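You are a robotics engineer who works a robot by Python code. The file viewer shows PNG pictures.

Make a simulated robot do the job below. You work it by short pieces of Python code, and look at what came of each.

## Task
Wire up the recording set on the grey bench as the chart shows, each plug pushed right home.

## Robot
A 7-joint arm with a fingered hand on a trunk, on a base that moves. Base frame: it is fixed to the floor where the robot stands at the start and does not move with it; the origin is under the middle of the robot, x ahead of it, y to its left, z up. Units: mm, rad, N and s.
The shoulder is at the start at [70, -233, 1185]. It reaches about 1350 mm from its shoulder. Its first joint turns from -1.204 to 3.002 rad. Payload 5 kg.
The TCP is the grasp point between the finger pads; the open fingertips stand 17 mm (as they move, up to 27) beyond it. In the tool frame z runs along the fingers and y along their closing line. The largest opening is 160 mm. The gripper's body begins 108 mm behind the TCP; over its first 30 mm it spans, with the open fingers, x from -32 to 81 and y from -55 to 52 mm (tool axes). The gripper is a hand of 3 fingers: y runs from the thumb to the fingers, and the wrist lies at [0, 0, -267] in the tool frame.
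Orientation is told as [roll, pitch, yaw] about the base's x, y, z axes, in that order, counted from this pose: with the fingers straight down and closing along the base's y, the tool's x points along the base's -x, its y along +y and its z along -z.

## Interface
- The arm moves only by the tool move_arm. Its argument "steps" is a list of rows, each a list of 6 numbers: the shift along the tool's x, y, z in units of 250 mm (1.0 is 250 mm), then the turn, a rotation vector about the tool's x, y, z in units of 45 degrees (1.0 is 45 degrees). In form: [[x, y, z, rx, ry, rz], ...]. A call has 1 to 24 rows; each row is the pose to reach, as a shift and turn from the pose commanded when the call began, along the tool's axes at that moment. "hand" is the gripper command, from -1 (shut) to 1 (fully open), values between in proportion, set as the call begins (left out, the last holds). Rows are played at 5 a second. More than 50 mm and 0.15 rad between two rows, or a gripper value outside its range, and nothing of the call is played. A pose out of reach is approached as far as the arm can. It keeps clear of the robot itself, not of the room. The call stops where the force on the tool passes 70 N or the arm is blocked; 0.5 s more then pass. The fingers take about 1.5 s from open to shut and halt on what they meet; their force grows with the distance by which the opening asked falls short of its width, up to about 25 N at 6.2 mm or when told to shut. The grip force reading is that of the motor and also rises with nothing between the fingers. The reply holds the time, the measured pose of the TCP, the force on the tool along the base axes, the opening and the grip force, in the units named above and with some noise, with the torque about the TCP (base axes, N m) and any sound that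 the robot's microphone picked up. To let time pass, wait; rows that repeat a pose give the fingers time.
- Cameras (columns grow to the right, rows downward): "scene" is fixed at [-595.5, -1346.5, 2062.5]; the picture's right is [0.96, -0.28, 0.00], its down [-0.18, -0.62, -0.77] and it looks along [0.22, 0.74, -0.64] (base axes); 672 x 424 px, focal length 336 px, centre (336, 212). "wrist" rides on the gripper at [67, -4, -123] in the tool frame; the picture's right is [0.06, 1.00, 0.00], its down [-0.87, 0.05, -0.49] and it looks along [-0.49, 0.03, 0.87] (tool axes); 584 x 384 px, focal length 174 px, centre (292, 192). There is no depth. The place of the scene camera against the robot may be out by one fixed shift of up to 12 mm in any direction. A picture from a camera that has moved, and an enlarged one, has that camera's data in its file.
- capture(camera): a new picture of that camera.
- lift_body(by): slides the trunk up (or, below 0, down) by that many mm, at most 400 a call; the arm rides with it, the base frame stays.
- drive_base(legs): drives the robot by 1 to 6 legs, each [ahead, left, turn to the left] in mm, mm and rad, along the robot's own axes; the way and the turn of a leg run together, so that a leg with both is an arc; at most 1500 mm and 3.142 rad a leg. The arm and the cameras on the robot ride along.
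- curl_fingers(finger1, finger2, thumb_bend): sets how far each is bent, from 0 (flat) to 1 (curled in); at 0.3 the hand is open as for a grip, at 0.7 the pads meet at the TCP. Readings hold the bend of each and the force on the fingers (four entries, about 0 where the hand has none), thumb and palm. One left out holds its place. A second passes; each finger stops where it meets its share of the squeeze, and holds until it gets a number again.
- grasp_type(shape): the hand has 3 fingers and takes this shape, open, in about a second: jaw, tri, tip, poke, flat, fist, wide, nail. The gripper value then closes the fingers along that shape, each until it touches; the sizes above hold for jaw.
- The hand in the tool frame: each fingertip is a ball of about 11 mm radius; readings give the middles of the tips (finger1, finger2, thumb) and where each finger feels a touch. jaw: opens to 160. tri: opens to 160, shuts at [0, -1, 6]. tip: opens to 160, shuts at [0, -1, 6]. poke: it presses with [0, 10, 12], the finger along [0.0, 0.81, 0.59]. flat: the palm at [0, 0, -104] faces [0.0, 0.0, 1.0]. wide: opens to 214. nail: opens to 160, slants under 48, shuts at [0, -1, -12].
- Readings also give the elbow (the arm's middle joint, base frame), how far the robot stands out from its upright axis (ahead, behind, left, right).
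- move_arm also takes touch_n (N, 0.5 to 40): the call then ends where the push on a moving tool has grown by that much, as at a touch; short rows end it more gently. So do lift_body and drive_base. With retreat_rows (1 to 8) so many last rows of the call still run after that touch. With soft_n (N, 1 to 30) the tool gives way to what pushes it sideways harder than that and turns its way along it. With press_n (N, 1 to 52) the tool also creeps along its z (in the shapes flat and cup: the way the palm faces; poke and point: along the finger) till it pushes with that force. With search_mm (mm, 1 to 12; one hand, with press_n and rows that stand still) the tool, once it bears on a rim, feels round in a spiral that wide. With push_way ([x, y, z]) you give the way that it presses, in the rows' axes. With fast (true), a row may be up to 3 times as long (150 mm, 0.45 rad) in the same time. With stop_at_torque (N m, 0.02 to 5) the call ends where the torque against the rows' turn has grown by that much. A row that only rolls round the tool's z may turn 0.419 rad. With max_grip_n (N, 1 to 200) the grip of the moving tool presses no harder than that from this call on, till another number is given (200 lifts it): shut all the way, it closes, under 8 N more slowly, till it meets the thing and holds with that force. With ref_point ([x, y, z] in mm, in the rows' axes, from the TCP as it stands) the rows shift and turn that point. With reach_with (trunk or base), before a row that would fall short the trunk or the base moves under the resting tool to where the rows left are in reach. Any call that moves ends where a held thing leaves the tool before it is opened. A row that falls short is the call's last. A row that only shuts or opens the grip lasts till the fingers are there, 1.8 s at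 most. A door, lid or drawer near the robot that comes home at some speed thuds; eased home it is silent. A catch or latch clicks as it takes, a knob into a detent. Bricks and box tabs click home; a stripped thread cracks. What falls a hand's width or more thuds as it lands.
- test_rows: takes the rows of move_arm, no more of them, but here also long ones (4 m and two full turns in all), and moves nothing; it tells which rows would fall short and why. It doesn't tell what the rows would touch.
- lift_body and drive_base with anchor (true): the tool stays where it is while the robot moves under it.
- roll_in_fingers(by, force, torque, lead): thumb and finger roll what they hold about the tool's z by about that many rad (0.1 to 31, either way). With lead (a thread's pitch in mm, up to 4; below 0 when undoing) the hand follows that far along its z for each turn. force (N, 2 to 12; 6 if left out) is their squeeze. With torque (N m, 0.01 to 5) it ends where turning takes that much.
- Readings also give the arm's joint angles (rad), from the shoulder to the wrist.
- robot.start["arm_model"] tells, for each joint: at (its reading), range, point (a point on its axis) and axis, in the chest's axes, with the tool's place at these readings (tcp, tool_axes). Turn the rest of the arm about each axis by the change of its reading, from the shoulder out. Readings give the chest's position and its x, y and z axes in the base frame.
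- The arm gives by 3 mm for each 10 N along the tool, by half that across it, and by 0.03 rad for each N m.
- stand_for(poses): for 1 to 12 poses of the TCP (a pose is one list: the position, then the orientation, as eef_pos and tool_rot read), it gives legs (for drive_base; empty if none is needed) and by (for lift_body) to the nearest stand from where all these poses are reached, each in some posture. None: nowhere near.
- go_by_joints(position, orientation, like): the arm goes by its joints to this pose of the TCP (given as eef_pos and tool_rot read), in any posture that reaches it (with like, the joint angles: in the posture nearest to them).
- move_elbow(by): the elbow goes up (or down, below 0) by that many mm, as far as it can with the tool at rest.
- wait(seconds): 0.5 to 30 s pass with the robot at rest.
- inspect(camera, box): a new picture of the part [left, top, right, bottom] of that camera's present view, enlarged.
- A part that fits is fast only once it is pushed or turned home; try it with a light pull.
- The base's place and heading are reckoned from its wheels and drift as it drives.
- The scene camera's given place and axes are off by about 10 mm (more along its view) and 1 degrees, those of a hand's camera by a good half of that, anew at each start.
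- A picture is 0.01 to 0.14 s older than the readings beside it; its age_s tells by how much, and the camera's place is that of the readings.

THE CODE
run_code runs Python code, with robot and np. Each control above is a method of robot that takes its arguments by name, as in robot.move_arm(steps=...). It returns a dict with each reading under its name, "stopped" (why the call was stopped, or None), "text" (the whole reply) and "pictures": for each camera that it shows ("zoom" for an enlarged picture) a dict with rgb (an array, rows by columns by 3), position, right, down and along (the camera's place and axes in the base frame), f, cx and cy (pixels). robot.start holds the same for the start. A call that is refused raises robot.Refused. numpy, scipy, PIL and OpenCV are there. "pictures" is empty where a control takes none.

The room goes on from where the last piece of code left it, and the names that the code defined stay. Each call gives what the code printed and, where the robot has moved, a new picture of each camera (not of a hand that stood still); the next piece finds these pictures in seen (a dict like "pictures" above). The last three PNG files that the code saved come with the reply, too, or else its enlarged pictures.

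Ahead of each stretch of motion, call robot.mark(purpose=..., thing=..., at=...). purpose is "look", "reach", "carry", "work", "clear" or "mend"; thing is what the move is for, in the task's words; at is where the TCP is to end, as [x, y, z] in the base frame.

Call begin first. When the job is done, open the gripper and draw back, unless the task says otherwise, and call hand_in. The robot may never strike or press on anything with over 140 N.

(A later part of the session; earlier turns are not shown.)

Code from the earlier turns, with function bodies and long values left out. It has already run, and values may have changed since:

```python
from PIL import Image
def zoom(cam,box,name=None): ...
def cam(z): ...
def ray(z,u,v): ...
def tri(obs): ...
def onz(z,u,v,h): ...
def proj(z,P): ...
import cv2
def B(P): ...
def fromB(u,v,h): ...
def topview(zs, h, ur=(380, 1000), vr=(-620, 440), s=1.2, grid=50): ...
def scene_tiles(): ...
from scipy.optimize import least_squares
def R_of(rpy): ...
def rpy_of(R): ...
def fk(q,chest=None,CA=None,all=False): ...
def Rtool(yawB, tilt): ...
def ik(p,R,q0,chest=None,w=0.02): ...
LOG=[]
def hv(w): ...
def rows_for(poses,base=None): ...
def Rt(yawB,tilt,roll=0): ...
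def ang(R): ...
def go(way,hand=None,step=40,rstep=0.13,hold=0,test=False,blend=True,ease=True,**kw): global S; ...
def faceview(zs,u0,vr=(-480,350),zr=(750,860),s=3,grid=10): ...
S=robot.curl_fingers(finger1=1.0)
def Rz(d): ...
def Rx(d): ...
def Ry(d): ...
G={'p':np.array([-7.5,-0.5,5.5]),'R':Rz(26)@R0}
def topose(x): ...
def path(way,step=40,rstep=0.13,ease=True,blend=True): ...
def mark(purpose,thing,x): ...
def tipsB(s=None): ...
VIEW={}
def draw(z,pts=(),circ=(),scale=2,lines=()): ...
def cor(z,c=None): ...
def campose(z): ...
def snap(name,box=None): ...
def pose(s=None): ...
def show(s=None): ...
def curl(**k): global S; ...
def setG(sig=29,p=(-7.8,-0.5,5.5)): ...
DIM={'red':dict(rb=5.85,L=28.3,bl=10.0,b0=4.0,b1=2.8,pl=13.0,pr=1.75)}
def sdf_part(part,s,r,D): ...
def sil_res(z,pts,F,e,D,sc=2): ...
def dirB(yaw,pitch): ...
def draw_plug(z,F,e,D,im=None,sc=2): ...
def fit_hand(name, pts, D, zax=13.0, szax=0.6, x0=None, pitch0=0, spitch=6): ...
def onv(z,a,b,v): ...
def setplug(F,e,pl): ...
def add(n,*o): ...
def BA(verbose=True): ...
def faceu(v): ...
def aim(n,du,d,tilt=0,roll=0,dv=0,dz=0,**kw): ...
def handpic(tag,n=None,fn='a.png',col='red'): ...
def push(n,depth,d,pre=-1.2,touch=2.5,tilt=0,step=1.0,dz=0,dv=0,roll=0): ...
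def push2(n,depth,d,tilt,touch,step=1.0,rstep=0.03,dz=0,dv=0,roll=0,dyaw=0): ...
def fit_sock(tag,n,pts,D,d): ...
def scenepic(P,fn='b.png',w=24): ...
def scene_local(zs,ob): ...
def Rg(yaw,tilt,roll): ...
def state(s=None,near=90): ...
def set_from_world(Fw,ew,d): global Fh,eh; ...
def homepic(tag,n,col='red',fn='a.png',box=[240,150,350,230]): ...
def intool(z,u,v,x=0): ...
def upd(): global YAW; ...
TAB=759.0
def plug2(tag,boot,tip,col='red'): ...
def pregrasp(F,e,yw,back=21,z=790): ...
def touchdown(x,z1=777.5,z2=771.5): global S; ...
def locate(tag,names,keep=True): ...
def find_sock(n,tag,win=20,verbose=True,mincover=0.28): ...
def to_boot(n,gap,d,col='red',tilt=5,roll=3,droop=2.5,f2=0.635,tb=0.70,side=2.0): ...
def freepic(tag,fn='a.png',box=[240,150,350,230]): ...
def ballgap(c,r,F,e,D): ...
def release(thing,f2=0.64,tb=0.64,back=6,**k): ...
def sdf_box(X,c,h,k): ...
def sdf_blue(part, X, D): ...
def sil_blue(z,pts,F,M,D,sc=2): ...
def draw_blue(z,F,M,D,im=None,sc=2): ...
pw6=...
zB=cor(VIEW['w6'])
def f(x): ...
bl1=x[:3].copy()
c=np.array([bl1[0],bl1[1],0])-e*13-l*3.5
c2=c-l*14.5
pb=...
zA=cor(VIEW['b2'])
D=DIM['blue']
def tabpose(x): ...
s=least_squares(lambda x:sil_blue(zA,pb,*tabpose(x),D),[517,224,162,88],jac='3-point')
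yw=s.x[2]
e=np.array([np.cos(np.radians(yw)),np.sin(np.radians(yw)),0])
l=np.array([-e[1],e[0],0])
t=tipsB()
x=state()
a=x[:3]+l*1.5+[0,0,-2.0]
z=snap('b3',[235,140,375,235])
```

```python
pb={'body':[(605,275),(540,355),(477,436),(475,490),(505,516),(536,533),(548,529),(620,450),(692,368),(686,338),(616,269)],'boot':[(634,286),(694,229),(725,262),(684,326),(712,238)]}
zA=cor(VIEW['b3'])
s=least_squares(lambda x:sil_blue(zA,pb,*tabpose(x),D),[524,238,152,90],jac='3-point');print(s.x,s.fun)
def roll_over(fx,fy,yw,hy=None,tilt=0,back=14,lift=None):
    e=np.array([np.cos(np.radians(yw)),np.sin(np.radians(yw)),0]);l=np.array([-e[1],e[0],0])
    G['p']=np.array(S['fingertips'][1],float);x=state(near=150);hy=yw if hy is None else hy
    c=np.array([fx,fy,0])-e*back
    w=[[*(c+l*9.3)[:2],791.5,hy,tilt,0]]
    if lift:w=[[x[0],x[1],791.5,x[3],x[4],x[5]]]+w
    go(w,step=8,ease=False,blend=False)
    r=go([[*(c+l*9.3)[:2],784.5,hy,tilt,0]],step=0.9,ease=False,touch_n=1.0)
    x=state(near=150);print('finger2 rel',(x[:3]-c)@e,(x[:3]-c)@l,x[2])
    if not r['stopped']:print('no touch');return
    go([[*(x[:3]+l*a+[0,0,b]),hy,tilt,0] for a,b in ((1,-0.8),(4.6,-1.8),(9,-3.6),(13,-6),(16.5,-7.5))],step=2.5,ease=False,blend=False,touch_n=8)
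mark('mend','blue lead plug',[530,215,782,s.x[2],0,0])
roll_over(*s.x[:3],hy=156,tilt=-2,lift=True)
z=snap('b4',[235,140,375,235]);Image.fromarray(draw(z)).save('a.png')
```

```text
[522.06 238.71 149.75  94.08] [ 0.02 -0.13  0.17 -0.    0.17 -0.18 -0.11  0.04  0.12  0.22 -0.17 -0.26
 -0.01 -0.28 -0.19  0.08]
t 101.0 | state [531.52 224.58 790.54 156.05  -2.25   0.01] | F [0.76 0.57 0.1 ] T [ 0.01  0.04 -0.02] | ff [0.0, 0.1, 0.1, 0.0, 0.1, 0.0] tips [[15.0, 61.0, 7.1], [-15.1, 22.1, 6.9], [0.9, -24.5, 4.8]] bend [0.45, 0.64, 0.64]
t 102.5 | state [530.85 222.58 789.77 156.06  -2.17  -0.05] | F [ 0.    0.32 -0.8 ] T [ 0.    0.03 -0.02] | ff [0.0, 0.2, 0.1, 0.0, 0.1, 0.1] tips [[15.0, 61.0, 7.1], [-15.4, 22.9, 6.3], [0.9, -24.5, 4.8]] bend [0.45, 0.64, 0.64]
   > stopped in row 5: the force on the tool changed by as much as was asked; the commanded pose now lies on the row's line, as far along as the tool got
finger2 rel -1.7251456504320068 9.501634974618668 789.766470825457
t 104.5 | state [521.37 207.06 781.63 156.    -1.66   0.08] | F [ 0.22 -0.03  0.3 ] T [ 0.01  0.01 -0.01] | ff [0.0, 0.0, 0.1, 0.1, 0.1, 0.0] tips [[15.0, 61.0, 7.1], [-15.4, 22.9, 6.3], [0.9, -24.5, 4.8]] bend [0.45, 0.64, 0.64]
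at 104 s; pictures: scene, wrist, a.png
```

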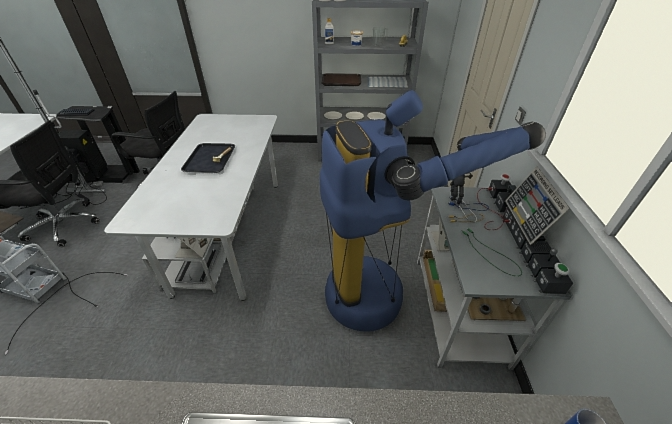

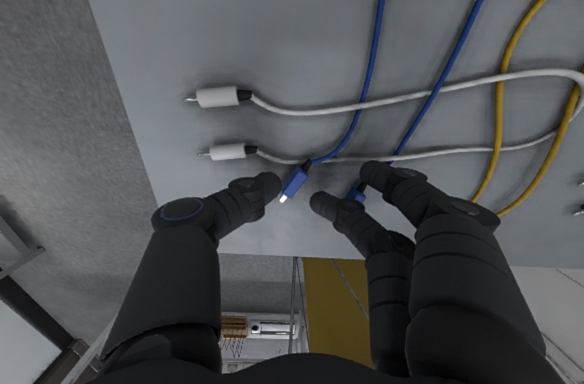

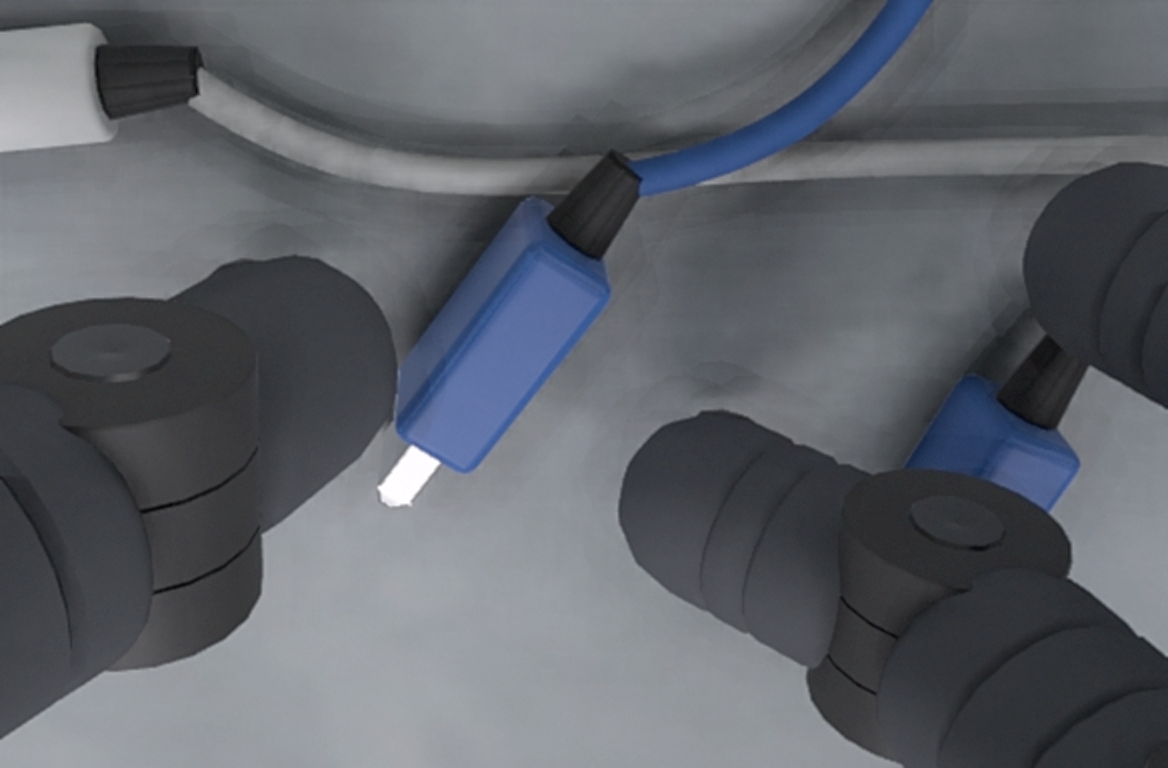

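```python
pb={'body':[(521,203),(462,285),(400,371),(397,428),(427,453),(462,472),(474,468),(545,381),(610,295),(604,262),(533,197)],'boot':[(549,215),(609,151),(641,184),(604,252),(627,160)]}
zA=cor(VIEW['b4'])
s=least_squares(lambda x:sil_blue(zA,pb,*tabpose(x),D),[524,238,152,90],jac='3-point');print(s.x,s.fun)
for r in LOG[-4:]:print(r['t'],r['wrist_force'],r['finger forces'],r['stopped'])
```

```text
[522.1  237.29 149.89  89.54] [ 0.03 -0.14  0.22  0.11  0.14 -0.   -0.04  0.1   0.02  0.22 -0.2  -0.28
  0.16 -0.29 -0.06  0.23]
99.9 [0.2, 0.3, 0.0] [0.1, 0.1, 0.0, 0.0, 0.0, 0.0] None
101.0 [0.9, 0.3, 0.1] [0.0, 0.1, 0.1, 0.0, 0.1, 0.0] None
102.5 [0.1, 0.3, -0.8] [0.0, 0.2, 0.1, 0.0, 0.1, 0.1] stopped in row 5: the force on the tool changed by as much as was asked; the commanded pose now lies on the row's line, as far along as the tool got
104.5 [0.2, -0.1, 0.3] [0.0, 0.0, 0.1, 0.1, 0.1, 0.0] None
at 104 s; pictures: none, as the robot has not moved
```

```python
fx,fy,yw=s.x[:3];e=np.array([np.cos(np.radians(yw)),np.sin(np.radians(yw)),0]);l=np.array([-e[1],e[0],0])
G['p']=np.array(S['fingertips'][1],float);c=np.array([fx,fy,0])-e*14
def rel(): 
    x=state(near=150);print('finger2 rel',(x[:3]-c)@e,(x[:3]-c)@l,x[2]);return x
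go([[*(c+l*16)[:2],789,156,-2,0],[*(c+l*9)[:2],790,156,-2,0],[*(c+l*8.8)[:2],785.3,156,-2,0]],step=4,ease=False,blend=False,hold=1)
rel()
z=snap('b5',[235,140,375,235]);Image.fromarray(draw(z)).save('a.png')
```

```text
t 106.6 | state [530.21 222.99 785.98 156.05  -2.05  -0.15] | F [ 1.26 -0.64  0.9 ] T [-0.03  0.    0.02] | ff [0.1, 0.7, 0.1, 0.0, 0.0, 0.0] tips [[15.0, 61.0, 7.1], [-15.4, 22.9, 6.3], [0.9, -24.5, 4.8]] bend [0.45, 0.64, 0.64]
   > touch: [-, [-11.6, 18.6, 15.6], -]
finger2 rel -0.19166799060070122 8.304764390011506 785.982195676446
at 107 s; pictures: scene, wrist, a.png
```

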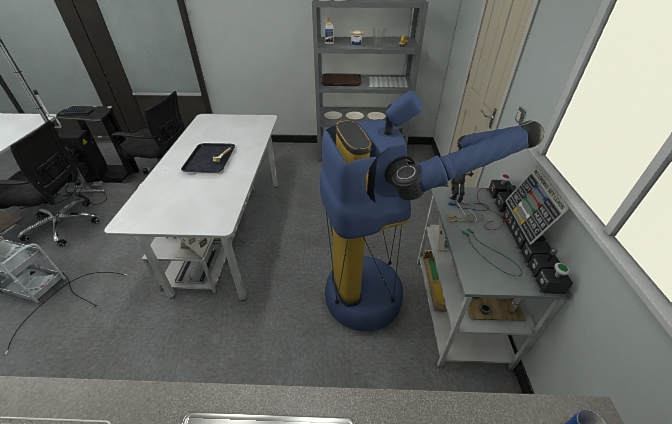

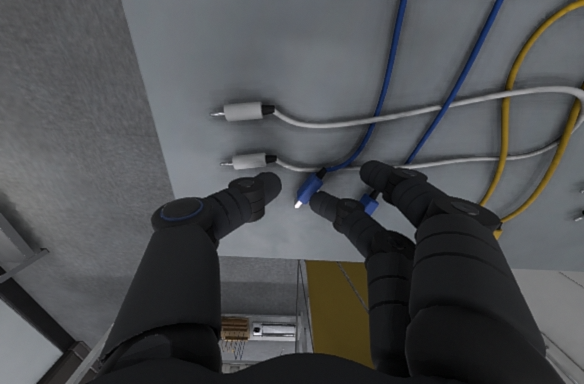

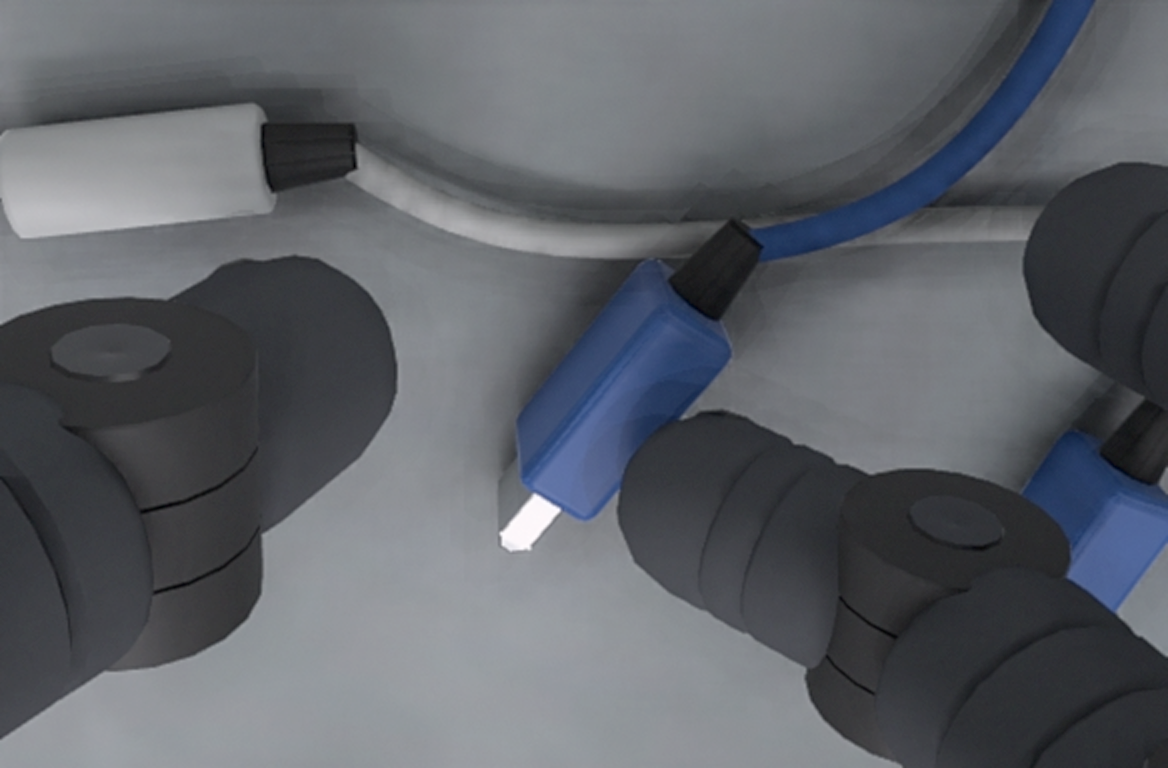

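```python
x=state(near=150)
go([[*(x[:3]+l*a+[0,0,b]),156,-2,0] for a,b in ((0.8,-1.5),(4.6,-2.7),(9,-4.4),(13,-6.6),(16.5,-8))],step=2.2,ease=False,blend=False,touch_n=9)
rel()
z=snap('b6',[235,140,375,235]);Image.fromarray(draw(z)).save('a.png')
```

```text
t 108.9 | state [522.85 209.26 777.06 156.14  -2.05  -0.08] | F [ 0.38 -0.19  1.2 ] T [-0.02  0.03  0.01] | ff [0.1, 0.0, 0.1, 0.1, 0.1, 0.0] tips [[15.0, 61.0, 7.1], [-15.4, 22.9, 6.3], [0.9, -24.5, 4.8]] bend [0.45, 0.64, 0.64]
finger2 rel -0.7055313918853718 23.877378147711838 777.0582251912613
at 109 s; pictures: scene, wrist, a.png
```

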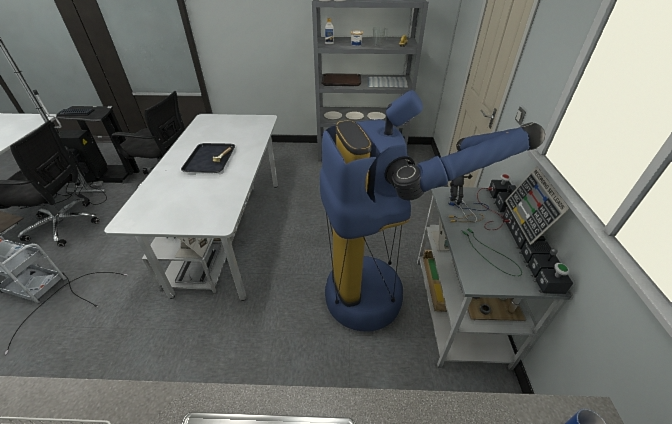

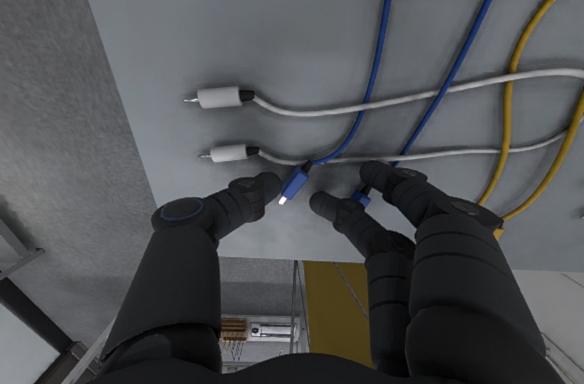

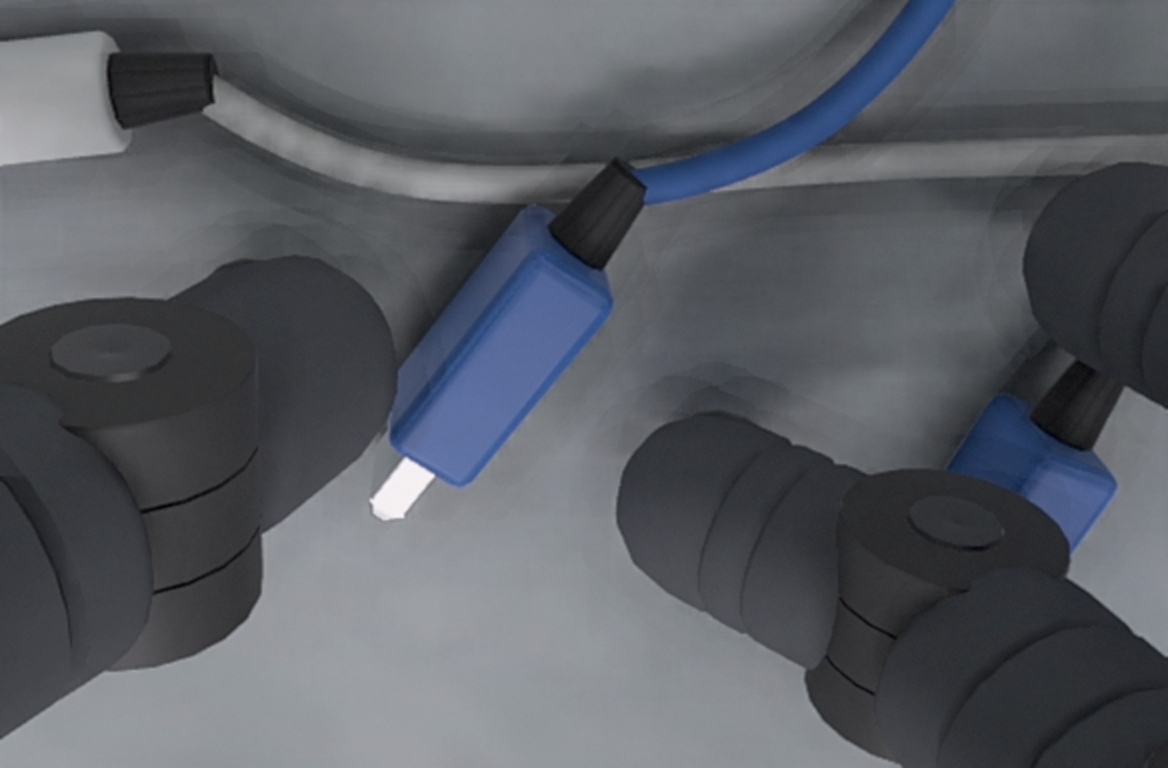

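```python
pb={'body':[(521,212),(460,294),(400,374),(390,440),(422,467),(456,486),(468,482),(542,394),(613,305),(606,268),(533,205)],'boot':[(552,222),(613,159),(647,192),(608,262),(632,168)]}
zA=cor(VIEW['b6'])
s=least_squares(lambda x:sil_blue(zA,pb,*tabpose(x),D),[524,238,152,90],jac='3-point');print(s.x,s.fun)
fx,fy,yw=s.x[:3];e=np.array([np.cos(np.radians(yw)),np.sin(np.radians(yw)),0]);l=np.array([-e[1],e[0],0])
c=np.array([fx,fy,0])-e*19;TZ=758.4
def lp(a,h,hy=153,t=-1): return [*(c+l*a)[:2],TZ+h,hy,t,0]
go([lp(19,29),lp(7,32),lp(6.6,27.3)],step=5,ease=False,blend=False);rel()
go([lp(7.5,26.6),lp(12.3,25.3),lp(15,23.3)],step=2.2,ease=False,blend=False,touch_n=9);rel()
z=snap('b7',[235,140,375,235]);Image.fromarray(draw(z)).save('a.png')
```

```text
[524.96 240.81 149.19  91.25] [ 0.19  0.05 -0.04  0.06  0.15 -0.04 -0.12  0.03  0.12  0.16 -0.17 -0.29
  0.   -0.27 -0.    0.12]
t 110.7 | state [537.57 224.57 785.97 152.74  -1.18   0.32] | F [ 0.66 -0.1   1.4 ] T [-0.02  0.03  0.01] | ff [0.0, 1.3, 0.0, 0.0, 0.0, 0.1] tips [[15.0, 61.0, 7.1], [-15.4, 22.9, 6.3], [0.9, -24.5, 4.8]] bend [0.45, 0.64, 0.64]
   > touch: [-, [-12.2, 17.4, 15.4], -]
finger2 rel -0.14461109877623082 7.48753085860751 785.971317378034
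t 112.0 | state [531.74 218.32 781.01 152.8   -0.81  -0.11] | F [-0.32  0.32 -0.1 ] T [ 0.01 -0.03 -0.02] | ff [0.1, 0.0, 0.1, 0.1, 0.0, 0.0] tips [[15.0, 61.0, 7.1], [-14.7, 23.2, 6.8], [0.9, -24.5, 4.8]] bend [0.45, 0.64, 0.64]
finger2 rel 1.6591287739527913 15.83964488783437 781.0086045104871
at 112 s; pictures: scene, wrist, a.png
```

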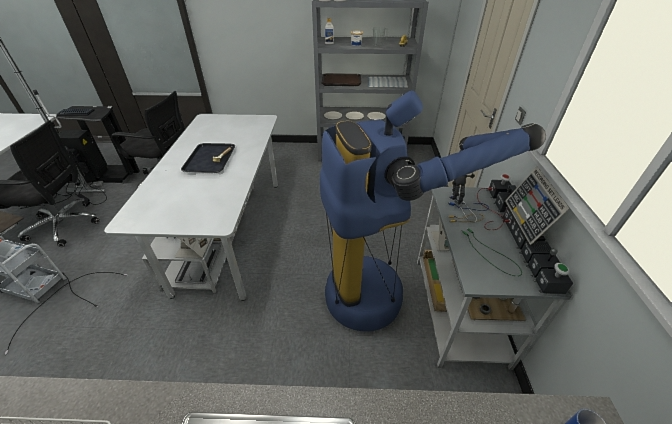

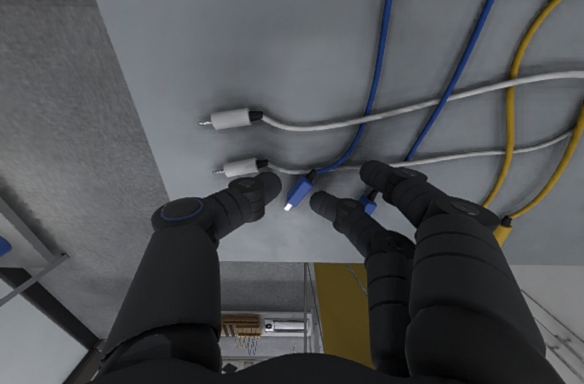

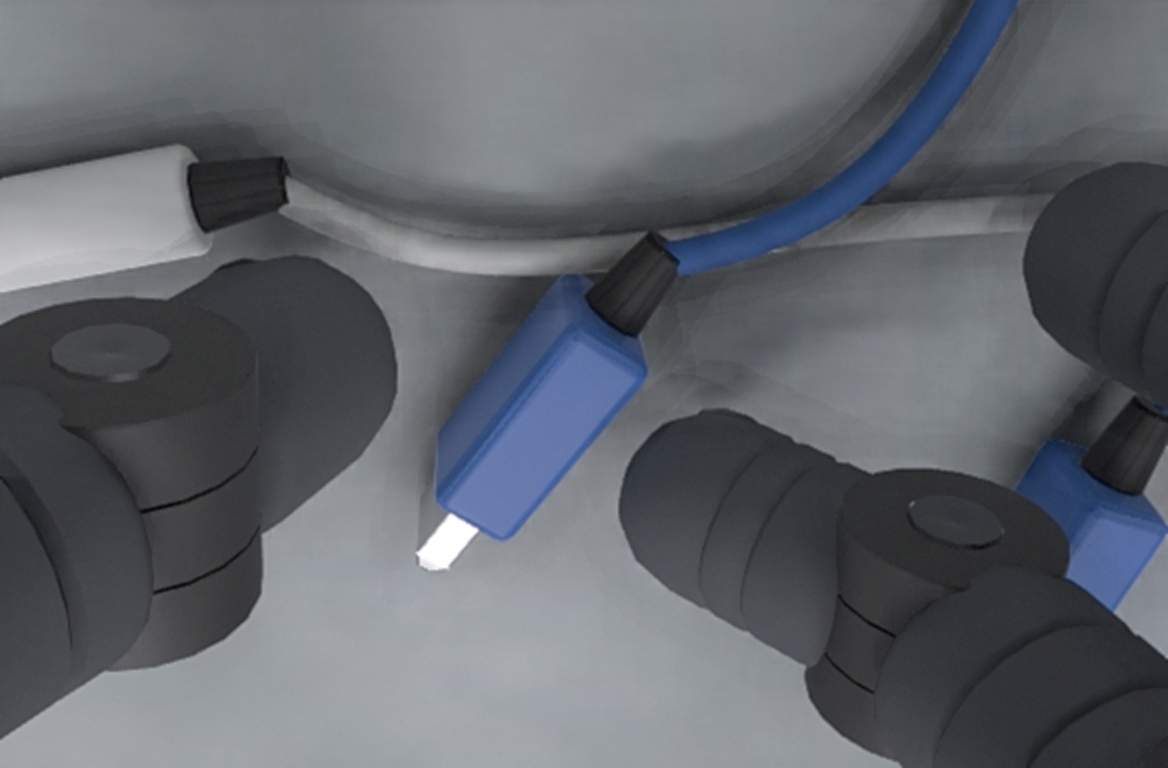

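```python
P5={'body':[(643,263),(582,336),(518,420),(522,478),(548,502),(583,519),(595,515),(690,403),(732,352),(724,326),(655,259)],'boot':[(671,277),(732,220),(763,250),(723,316),(750,229)]}
P7={'body':[(562,280),(502,353),(438,436),(436,498),(466,522),(500,540),(512,536),(580,456),(647,372),(641,338),(573,274)],'boot':[(589,292),(647,232),(681,266),(642,329),(666,241)]}
for tag,P in (('b5',P5),('b7',P7)):
    zA=cor(VIEW[tag]);s=least_squares(lambda x:sil_blue(zA,P,*tabpose(x),D),[524,238,152,90],jac='3-point')
    F,M=tabpose(s.x);p,R=zA['pose'];t=p+R@zA['tips'][1]
    M0=Rg(s.x[2],0,0);print(tag,s.x,'rms',np.sqrt(np.mean(s.fun**2)),'finger2 rel (e,l,up)',M0.T@(t-fromB(s.x[0],s.x[1],TAB)))
Image.fromarray(draw_blue(zA,F,M,D,im=draw(zA,circ=[(p+R@t,r_) for t,r_ in zip(zA['tips'],(11,11,12))]))).save('a.png')
zs=scenepic([535,220,770],w=22)
```

```text
b5 [523.85 239.27 149.1   90.93] rms 0.16187982880148666 finger2 rel (e,l,up) [-13.82  10.7   26.98]
b7 [525.97 244.85 146.18  91.09] rms 0.19321831608323314 finger2 rel (e,l,up) [-20.32  18.71  21.52]
at 112 s; pictures: a.png, b.png
```

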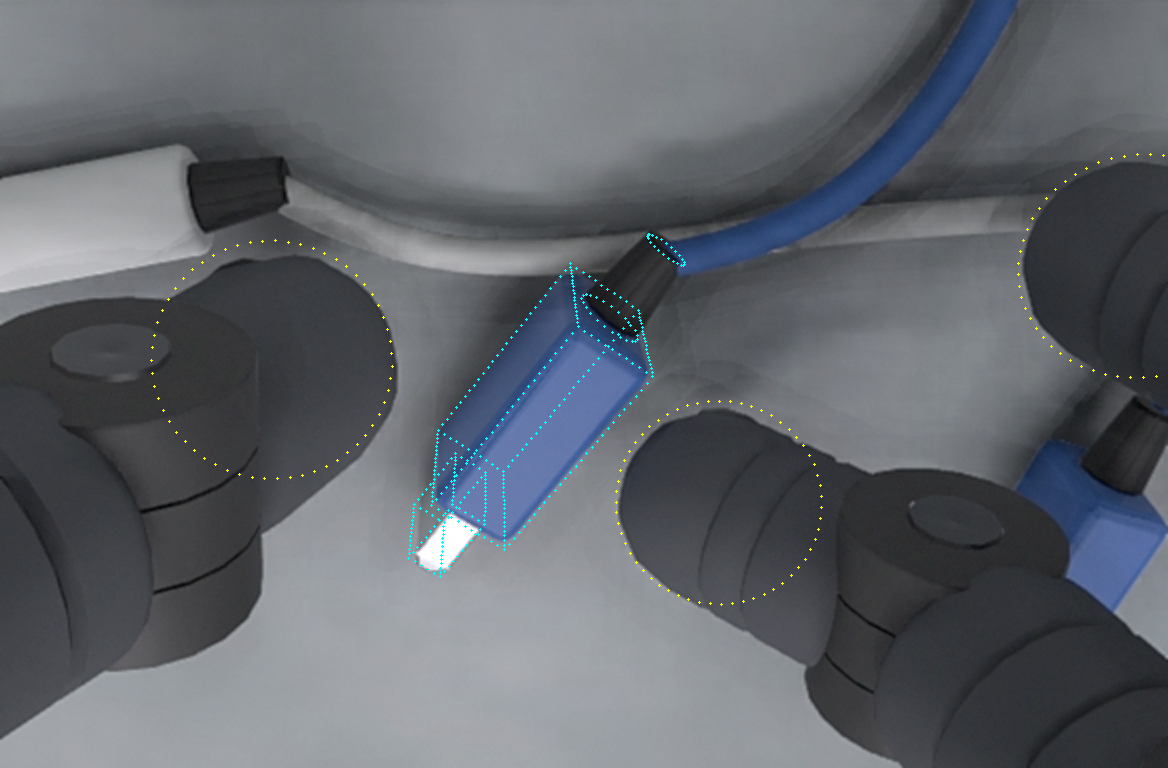

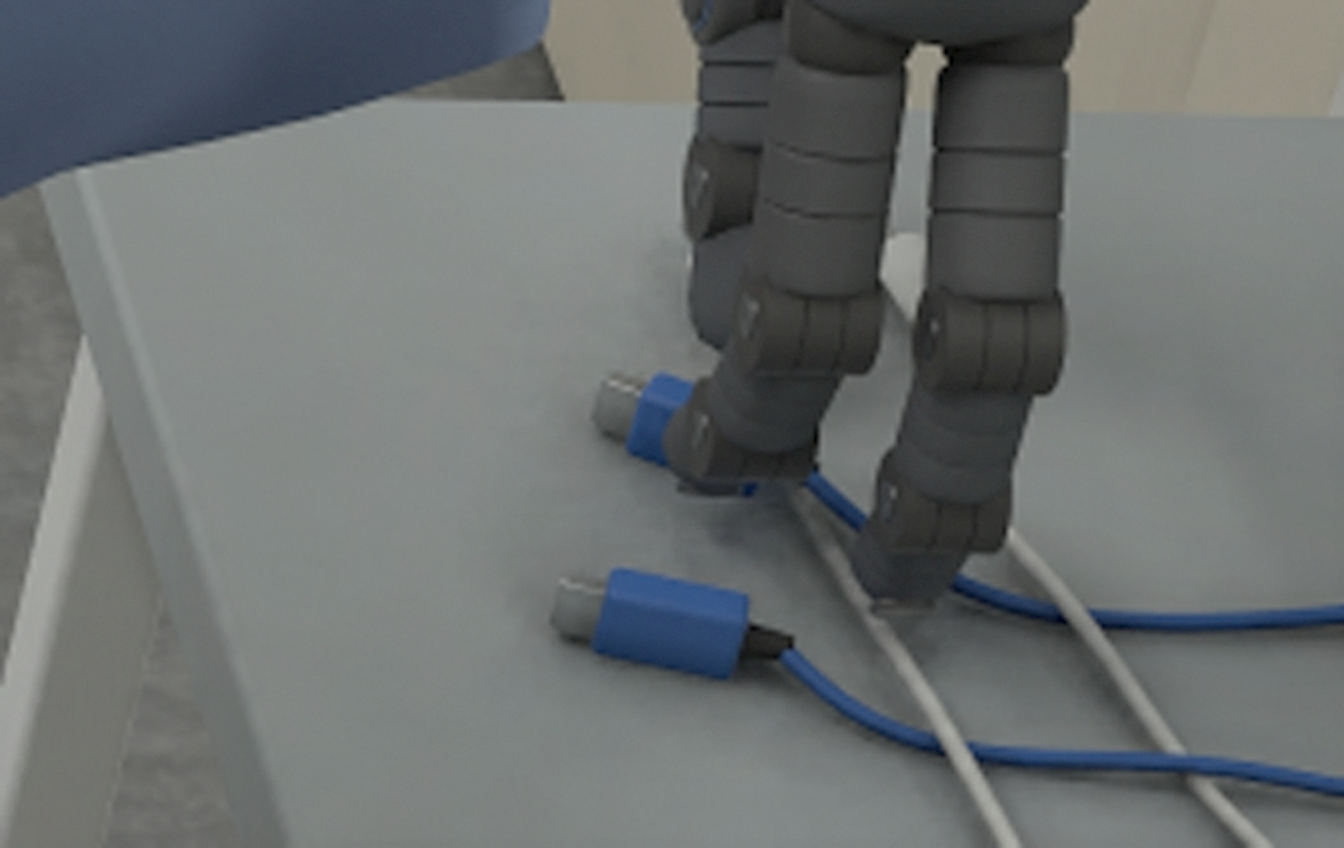

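```python
fx,fy,yw=s.x[:3];e=np.array([np.cos(np.radians(yw)),np.sin(np.radians(yw)),0]);l=np.array([-e[1],e[0],0])
c=np.array([fx,fy,0])-e*19;TZ=759.0
G['p']=np.array([-15.0,22.8,6.4])
def lp(a,h,hy=None,t=-1): return [*(c+l*a)[:2],TZ+h,yw+1 if hy is None else hy,t,0]
go([lp(16,31),lp(5.5,33)],step=5,ease=False,blend=False,hold=1);rel()
z=snap('b8',[255,150,365,225]);Image.fromarray(draw(z)).save('a.png')
```

```text
t 113.4 | state [538.15 230.55 791.93 147.42  -0.8   -0.3 ] | F [-0.82 -0.06  0.3 ] T [-0.01 -0.01 -0.01] | ff [0.0, 0.1, 0.0, 0.0, 0.1, 0.0] tips [[15.0, 61.0, 7.1], [-14.7, 23.2, 6.8], [0.9, -24.5, 4.8]] bend [0.45, 0.64, 0.64]
finger2 rel 0.9225305151537944 5.103906583228742 791.9291804703646
at 113 s; pictures: scene, wrist, a.png
```

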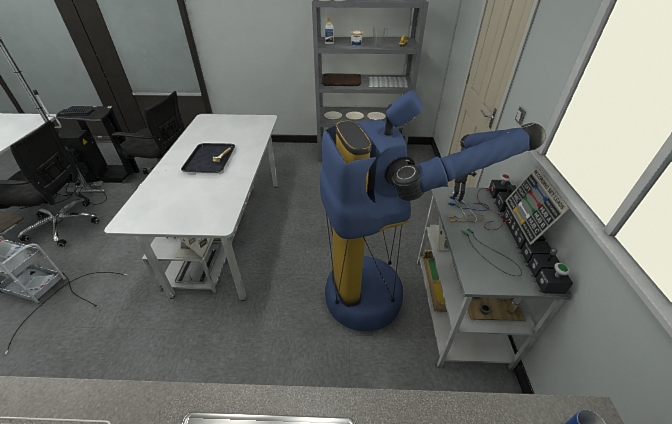

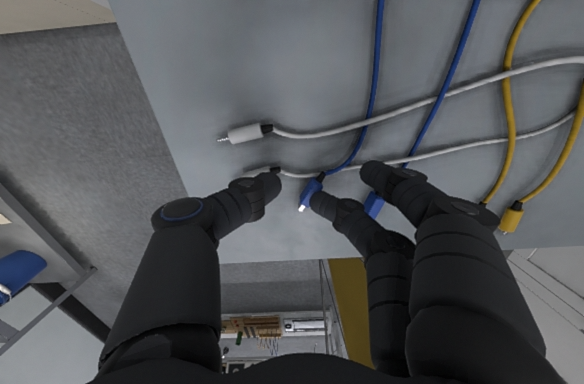

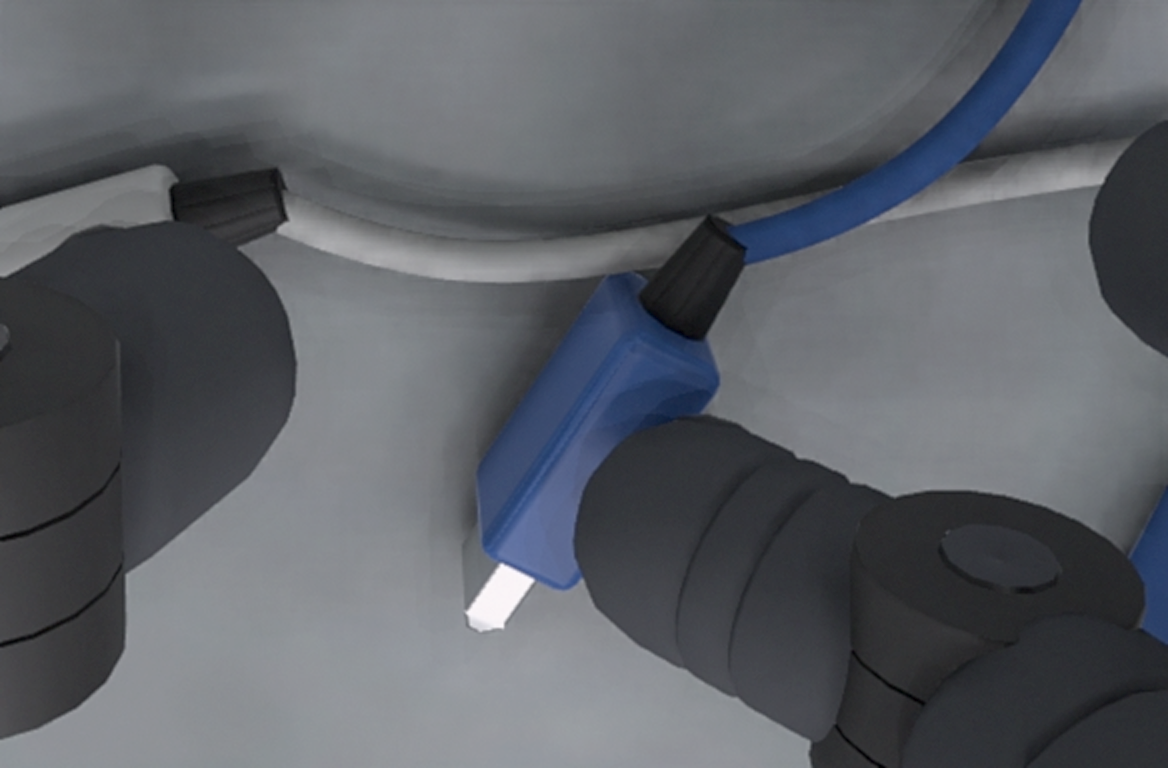

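```python
P8={'body':[(605,279),(542,372),(478,470),(484,545),(520,571),(562,589),(574,584),(720,380),(708,345),(620,272)],'boot':[(643,288),(706,216),(746,258),(704,332),(730,225)]}
def bluefit(tag,P,x0):
    zA=cor(VIEW[tag]);s=least_squares(lambda x:sil_blue(zA,P,*tabpose(x),D),x0,jac='3-point')
    F,M=tabpose(s.x);p,R=zA['pose'];M0=Rg(s.x[2],0,0)
    print(tag,s.x,'rms',np.sqrt(np.mean(s.fun**2)),'finger2 rel',M0.T@(p+R@G['p']-F+[0,0,F[2]-TAB]),'thumb rel',M0.T@(p+R@zA['tips'][2]-F+[0,0,F[2]-TAB]))
    Image.fromarray(draw_blue(zA,F,M,D)).save('b.png');return s.x
xb=bluefit('b8',P8,[526,245,146,90])
fx,fy,yw=xb[:3];e=np.array([np.cos(np.radians(yw)),np.sin(np.radians(yw)),0]);l=np.array([-e[1],e[0],0]);c=np.array([fx,fy,0])-e*18.5
go([lp(5.3,29.5),lp(5.5,27.2),lp(8.5,26.6),lp(12.5,25.6)],step=2.2,ease=False,blend=False,touch_n=9);rel()
z=snap('b9',[255,150,365,225]);Image.fromarray(draw(z)).save('a.png')
```

```text
b8 [525.18 244.79 146.57  90.6 ] rms 0.20000109483615036 finger2 rel [-18.66   4.74  32.93] thumb rel [-11.81 -44.68  34.7 ]
t 115.4 | state [537.53 225.33 787.59 147.4   -0.98   0.32] | F [ 0.51  0.38 -0.6 ] T [-0.   -0.02  0.  ] | ff [0.0, 0.1, 0.0, 0.1, 0.0, 0.0] tips [[15.0, 61.0, 7.1], [-15.5, 31.6, 8.8], [0.9, -24.5, 4.8]] bend [0.45, 0.59, 0.64]
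   > stopped in row 6: the force on the tool changed by as much as was asked; the commanded pose now lies on the row's line, as far along as the tool got
finger2 rel -2.5268394601039477 9.439813634830914 787.5874500938461
at 115 s; pictures: scene, wrist, b.png, a.png
```

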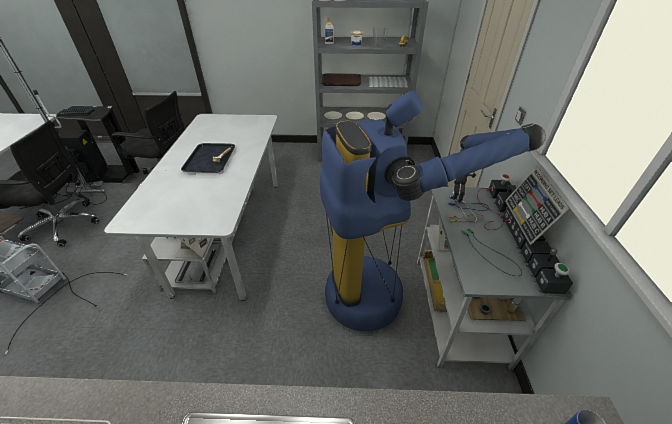

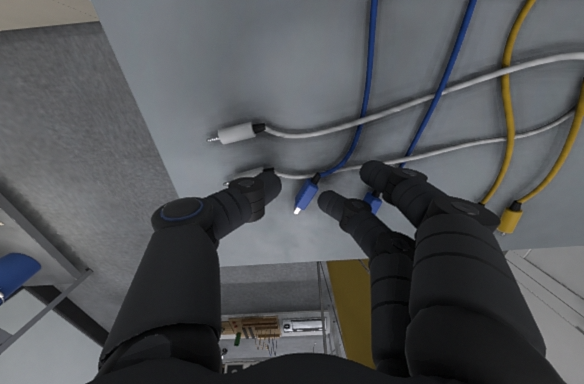

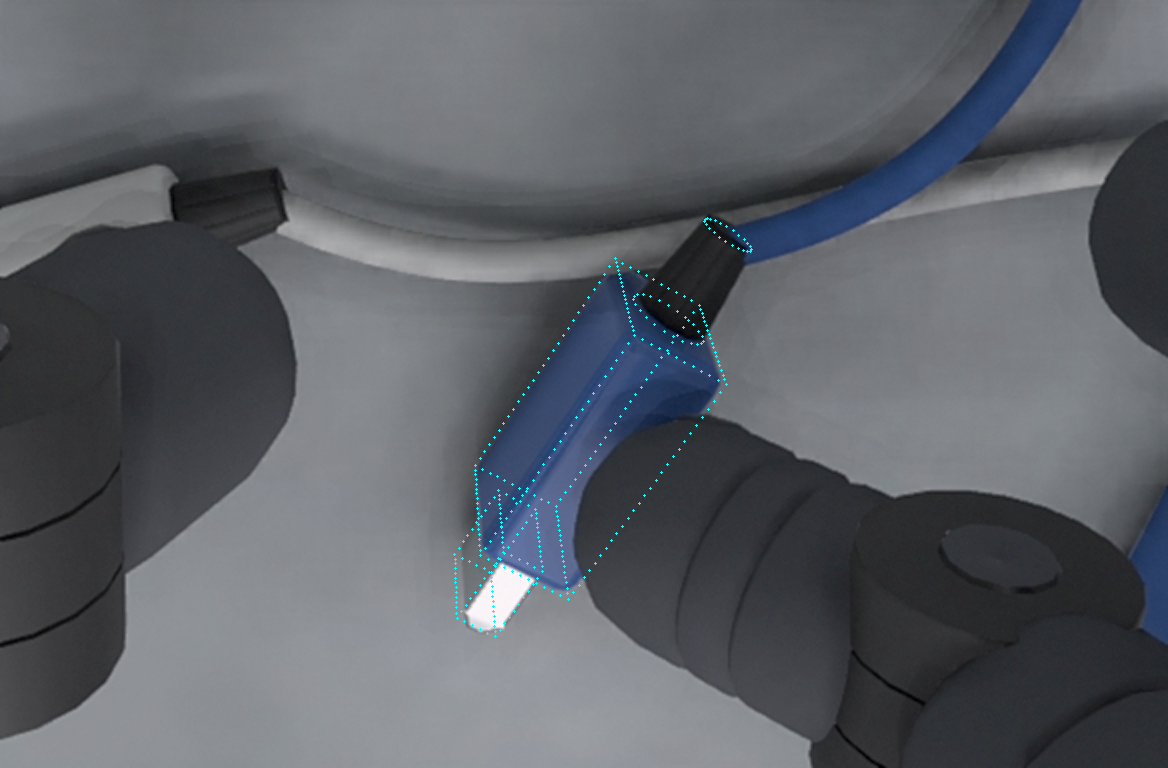

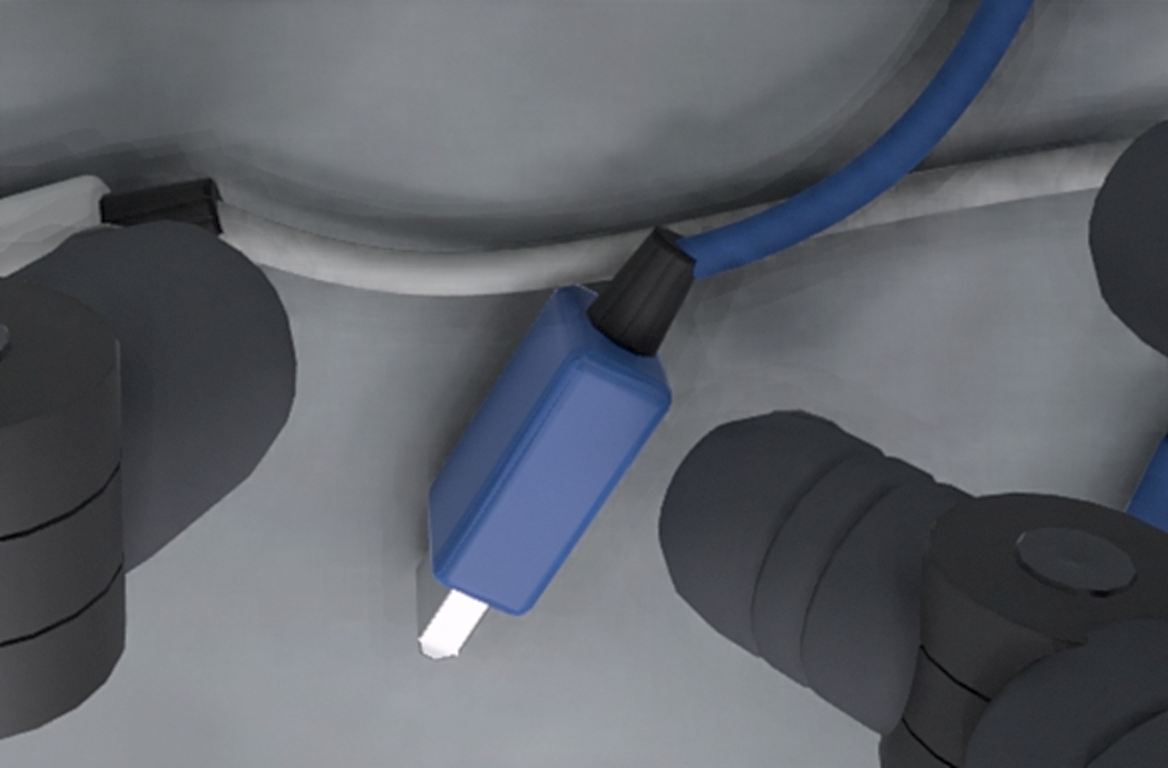

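```python
P9={'body':[(553,294),(492,392),(431,491),(434,572),(472,598),(516,615),(528,610),(600,510),(671,402),(659,360),(570,286)],'boot':[(591,304),(655,228),(696,268),(657,348),(680,238)]}
xb=bluefit('b9',P9,[526,245,146,90])
fx,fy,yw=xb[:3];e=np.array([np.cos(np.radians(yw)),np.sin(np.radians(yw)),0]);l=np.array([-e[1],e[0],0]);c=np.array([fx,fy,0])-e*18.5
HY=yw-23
go([lp(10,34.5,HY+12),lp(5.0,34,HY)],step=6,rstep=0.1,ease=False)
curl(finger2=0.64,thumb_bend=0.68);rel()
z=snap('b10',[255,150,365,225]);Image.fromarray(draw(z)).save('a.png')
```

```text
b9 [524.9  244.16 147.7   89.83] rms 0.19242353742538848 finger2 rel [-20.74   9.17  28.59] thumb rel [-14.87 -40.39  29.8 ]
t 116.7 | state [537.58 230.28 791.47 124.84  -1.11  -0.23] | F [ 0.38  0.76 -0.2 ] T [ 0.01  0.01 -0.01] | ff [0.0, 0.0, 0.0, 0.1, 0.0, 0.0] tips [[15.0, 61.0, 7.1], [-14.7, 23.0, 6.9], [0.9, -24.5, 4.8]] bend [0.45, 0.64, 0.64]
t 117.7 | state [537.42 230.97 790.38 124.93  -1.08  -0.16] | F [-0.82 -0.06  0.3 ] T [-0.04 -0.   -0.03] | ff [0.1, 0.0, 0.0, 0.0, 0.0, 0.0] tips [[15.0, 61.0, 7.1], [-14.7, 23.0, 6.9], [0.0, -15.9, 5.4]] bend [0.45, 0.64, 0.68]
   > mean force: [-0.09, -0.05, -0.24]
finger2 rel 0.873582354453143 4.468375819388021 790.3792561775633
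at 118 s; pictures: scene, wrist, b.png, a.png
```

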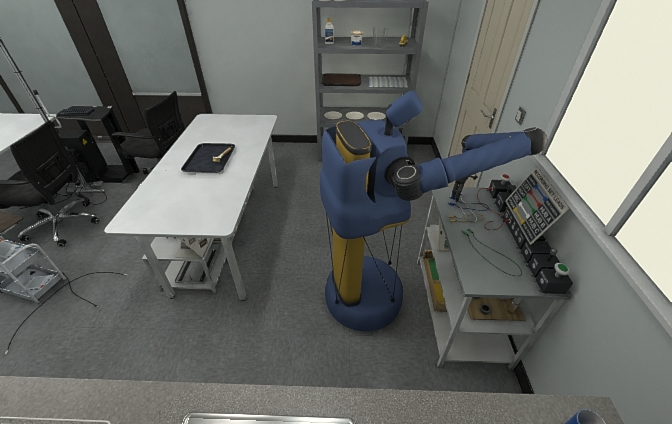

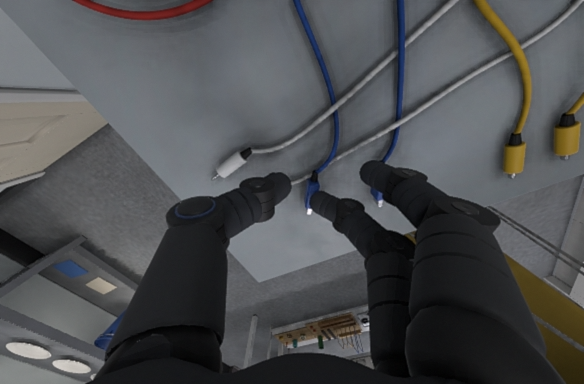

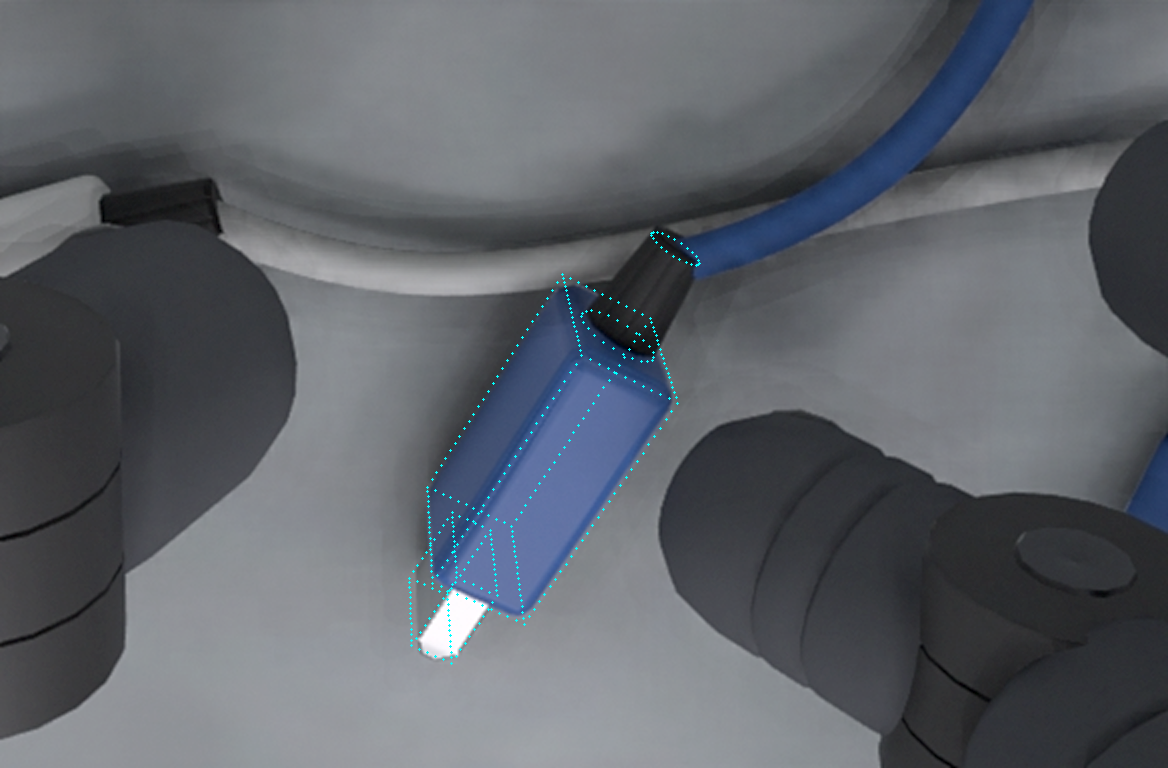

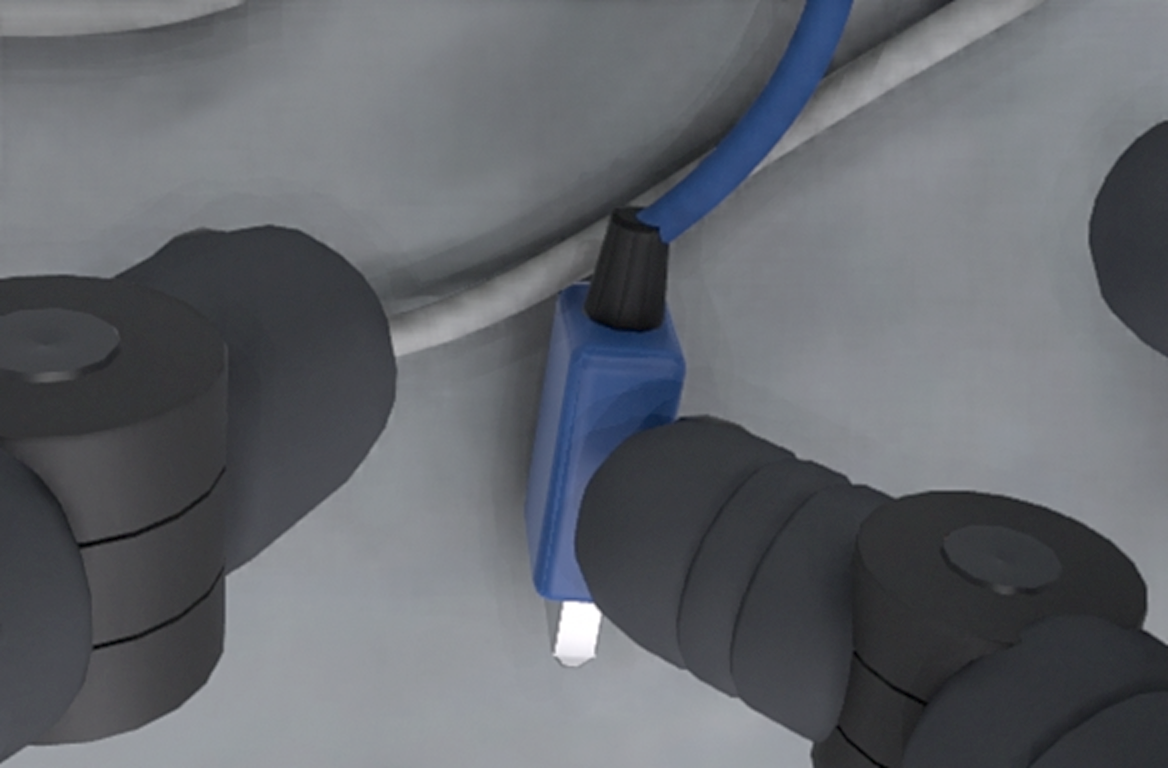

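```python
print(G)
z=snap('now');Image.fromarray(draw(z,scale=2)).save('a.png')
zs=scenepic([540,230,770],'b.png',w=50)
```

```text
{'p': array([-15. ,  22.8,   6.4]), 'R': array([[-0.9 , -0.43,  0.  ],
       [-0.43,  0.9 ,  0.  ],
       [ 0.  ,  0.  , -1.  ]])}
at 118 s; pictures: a.png, b.png
```

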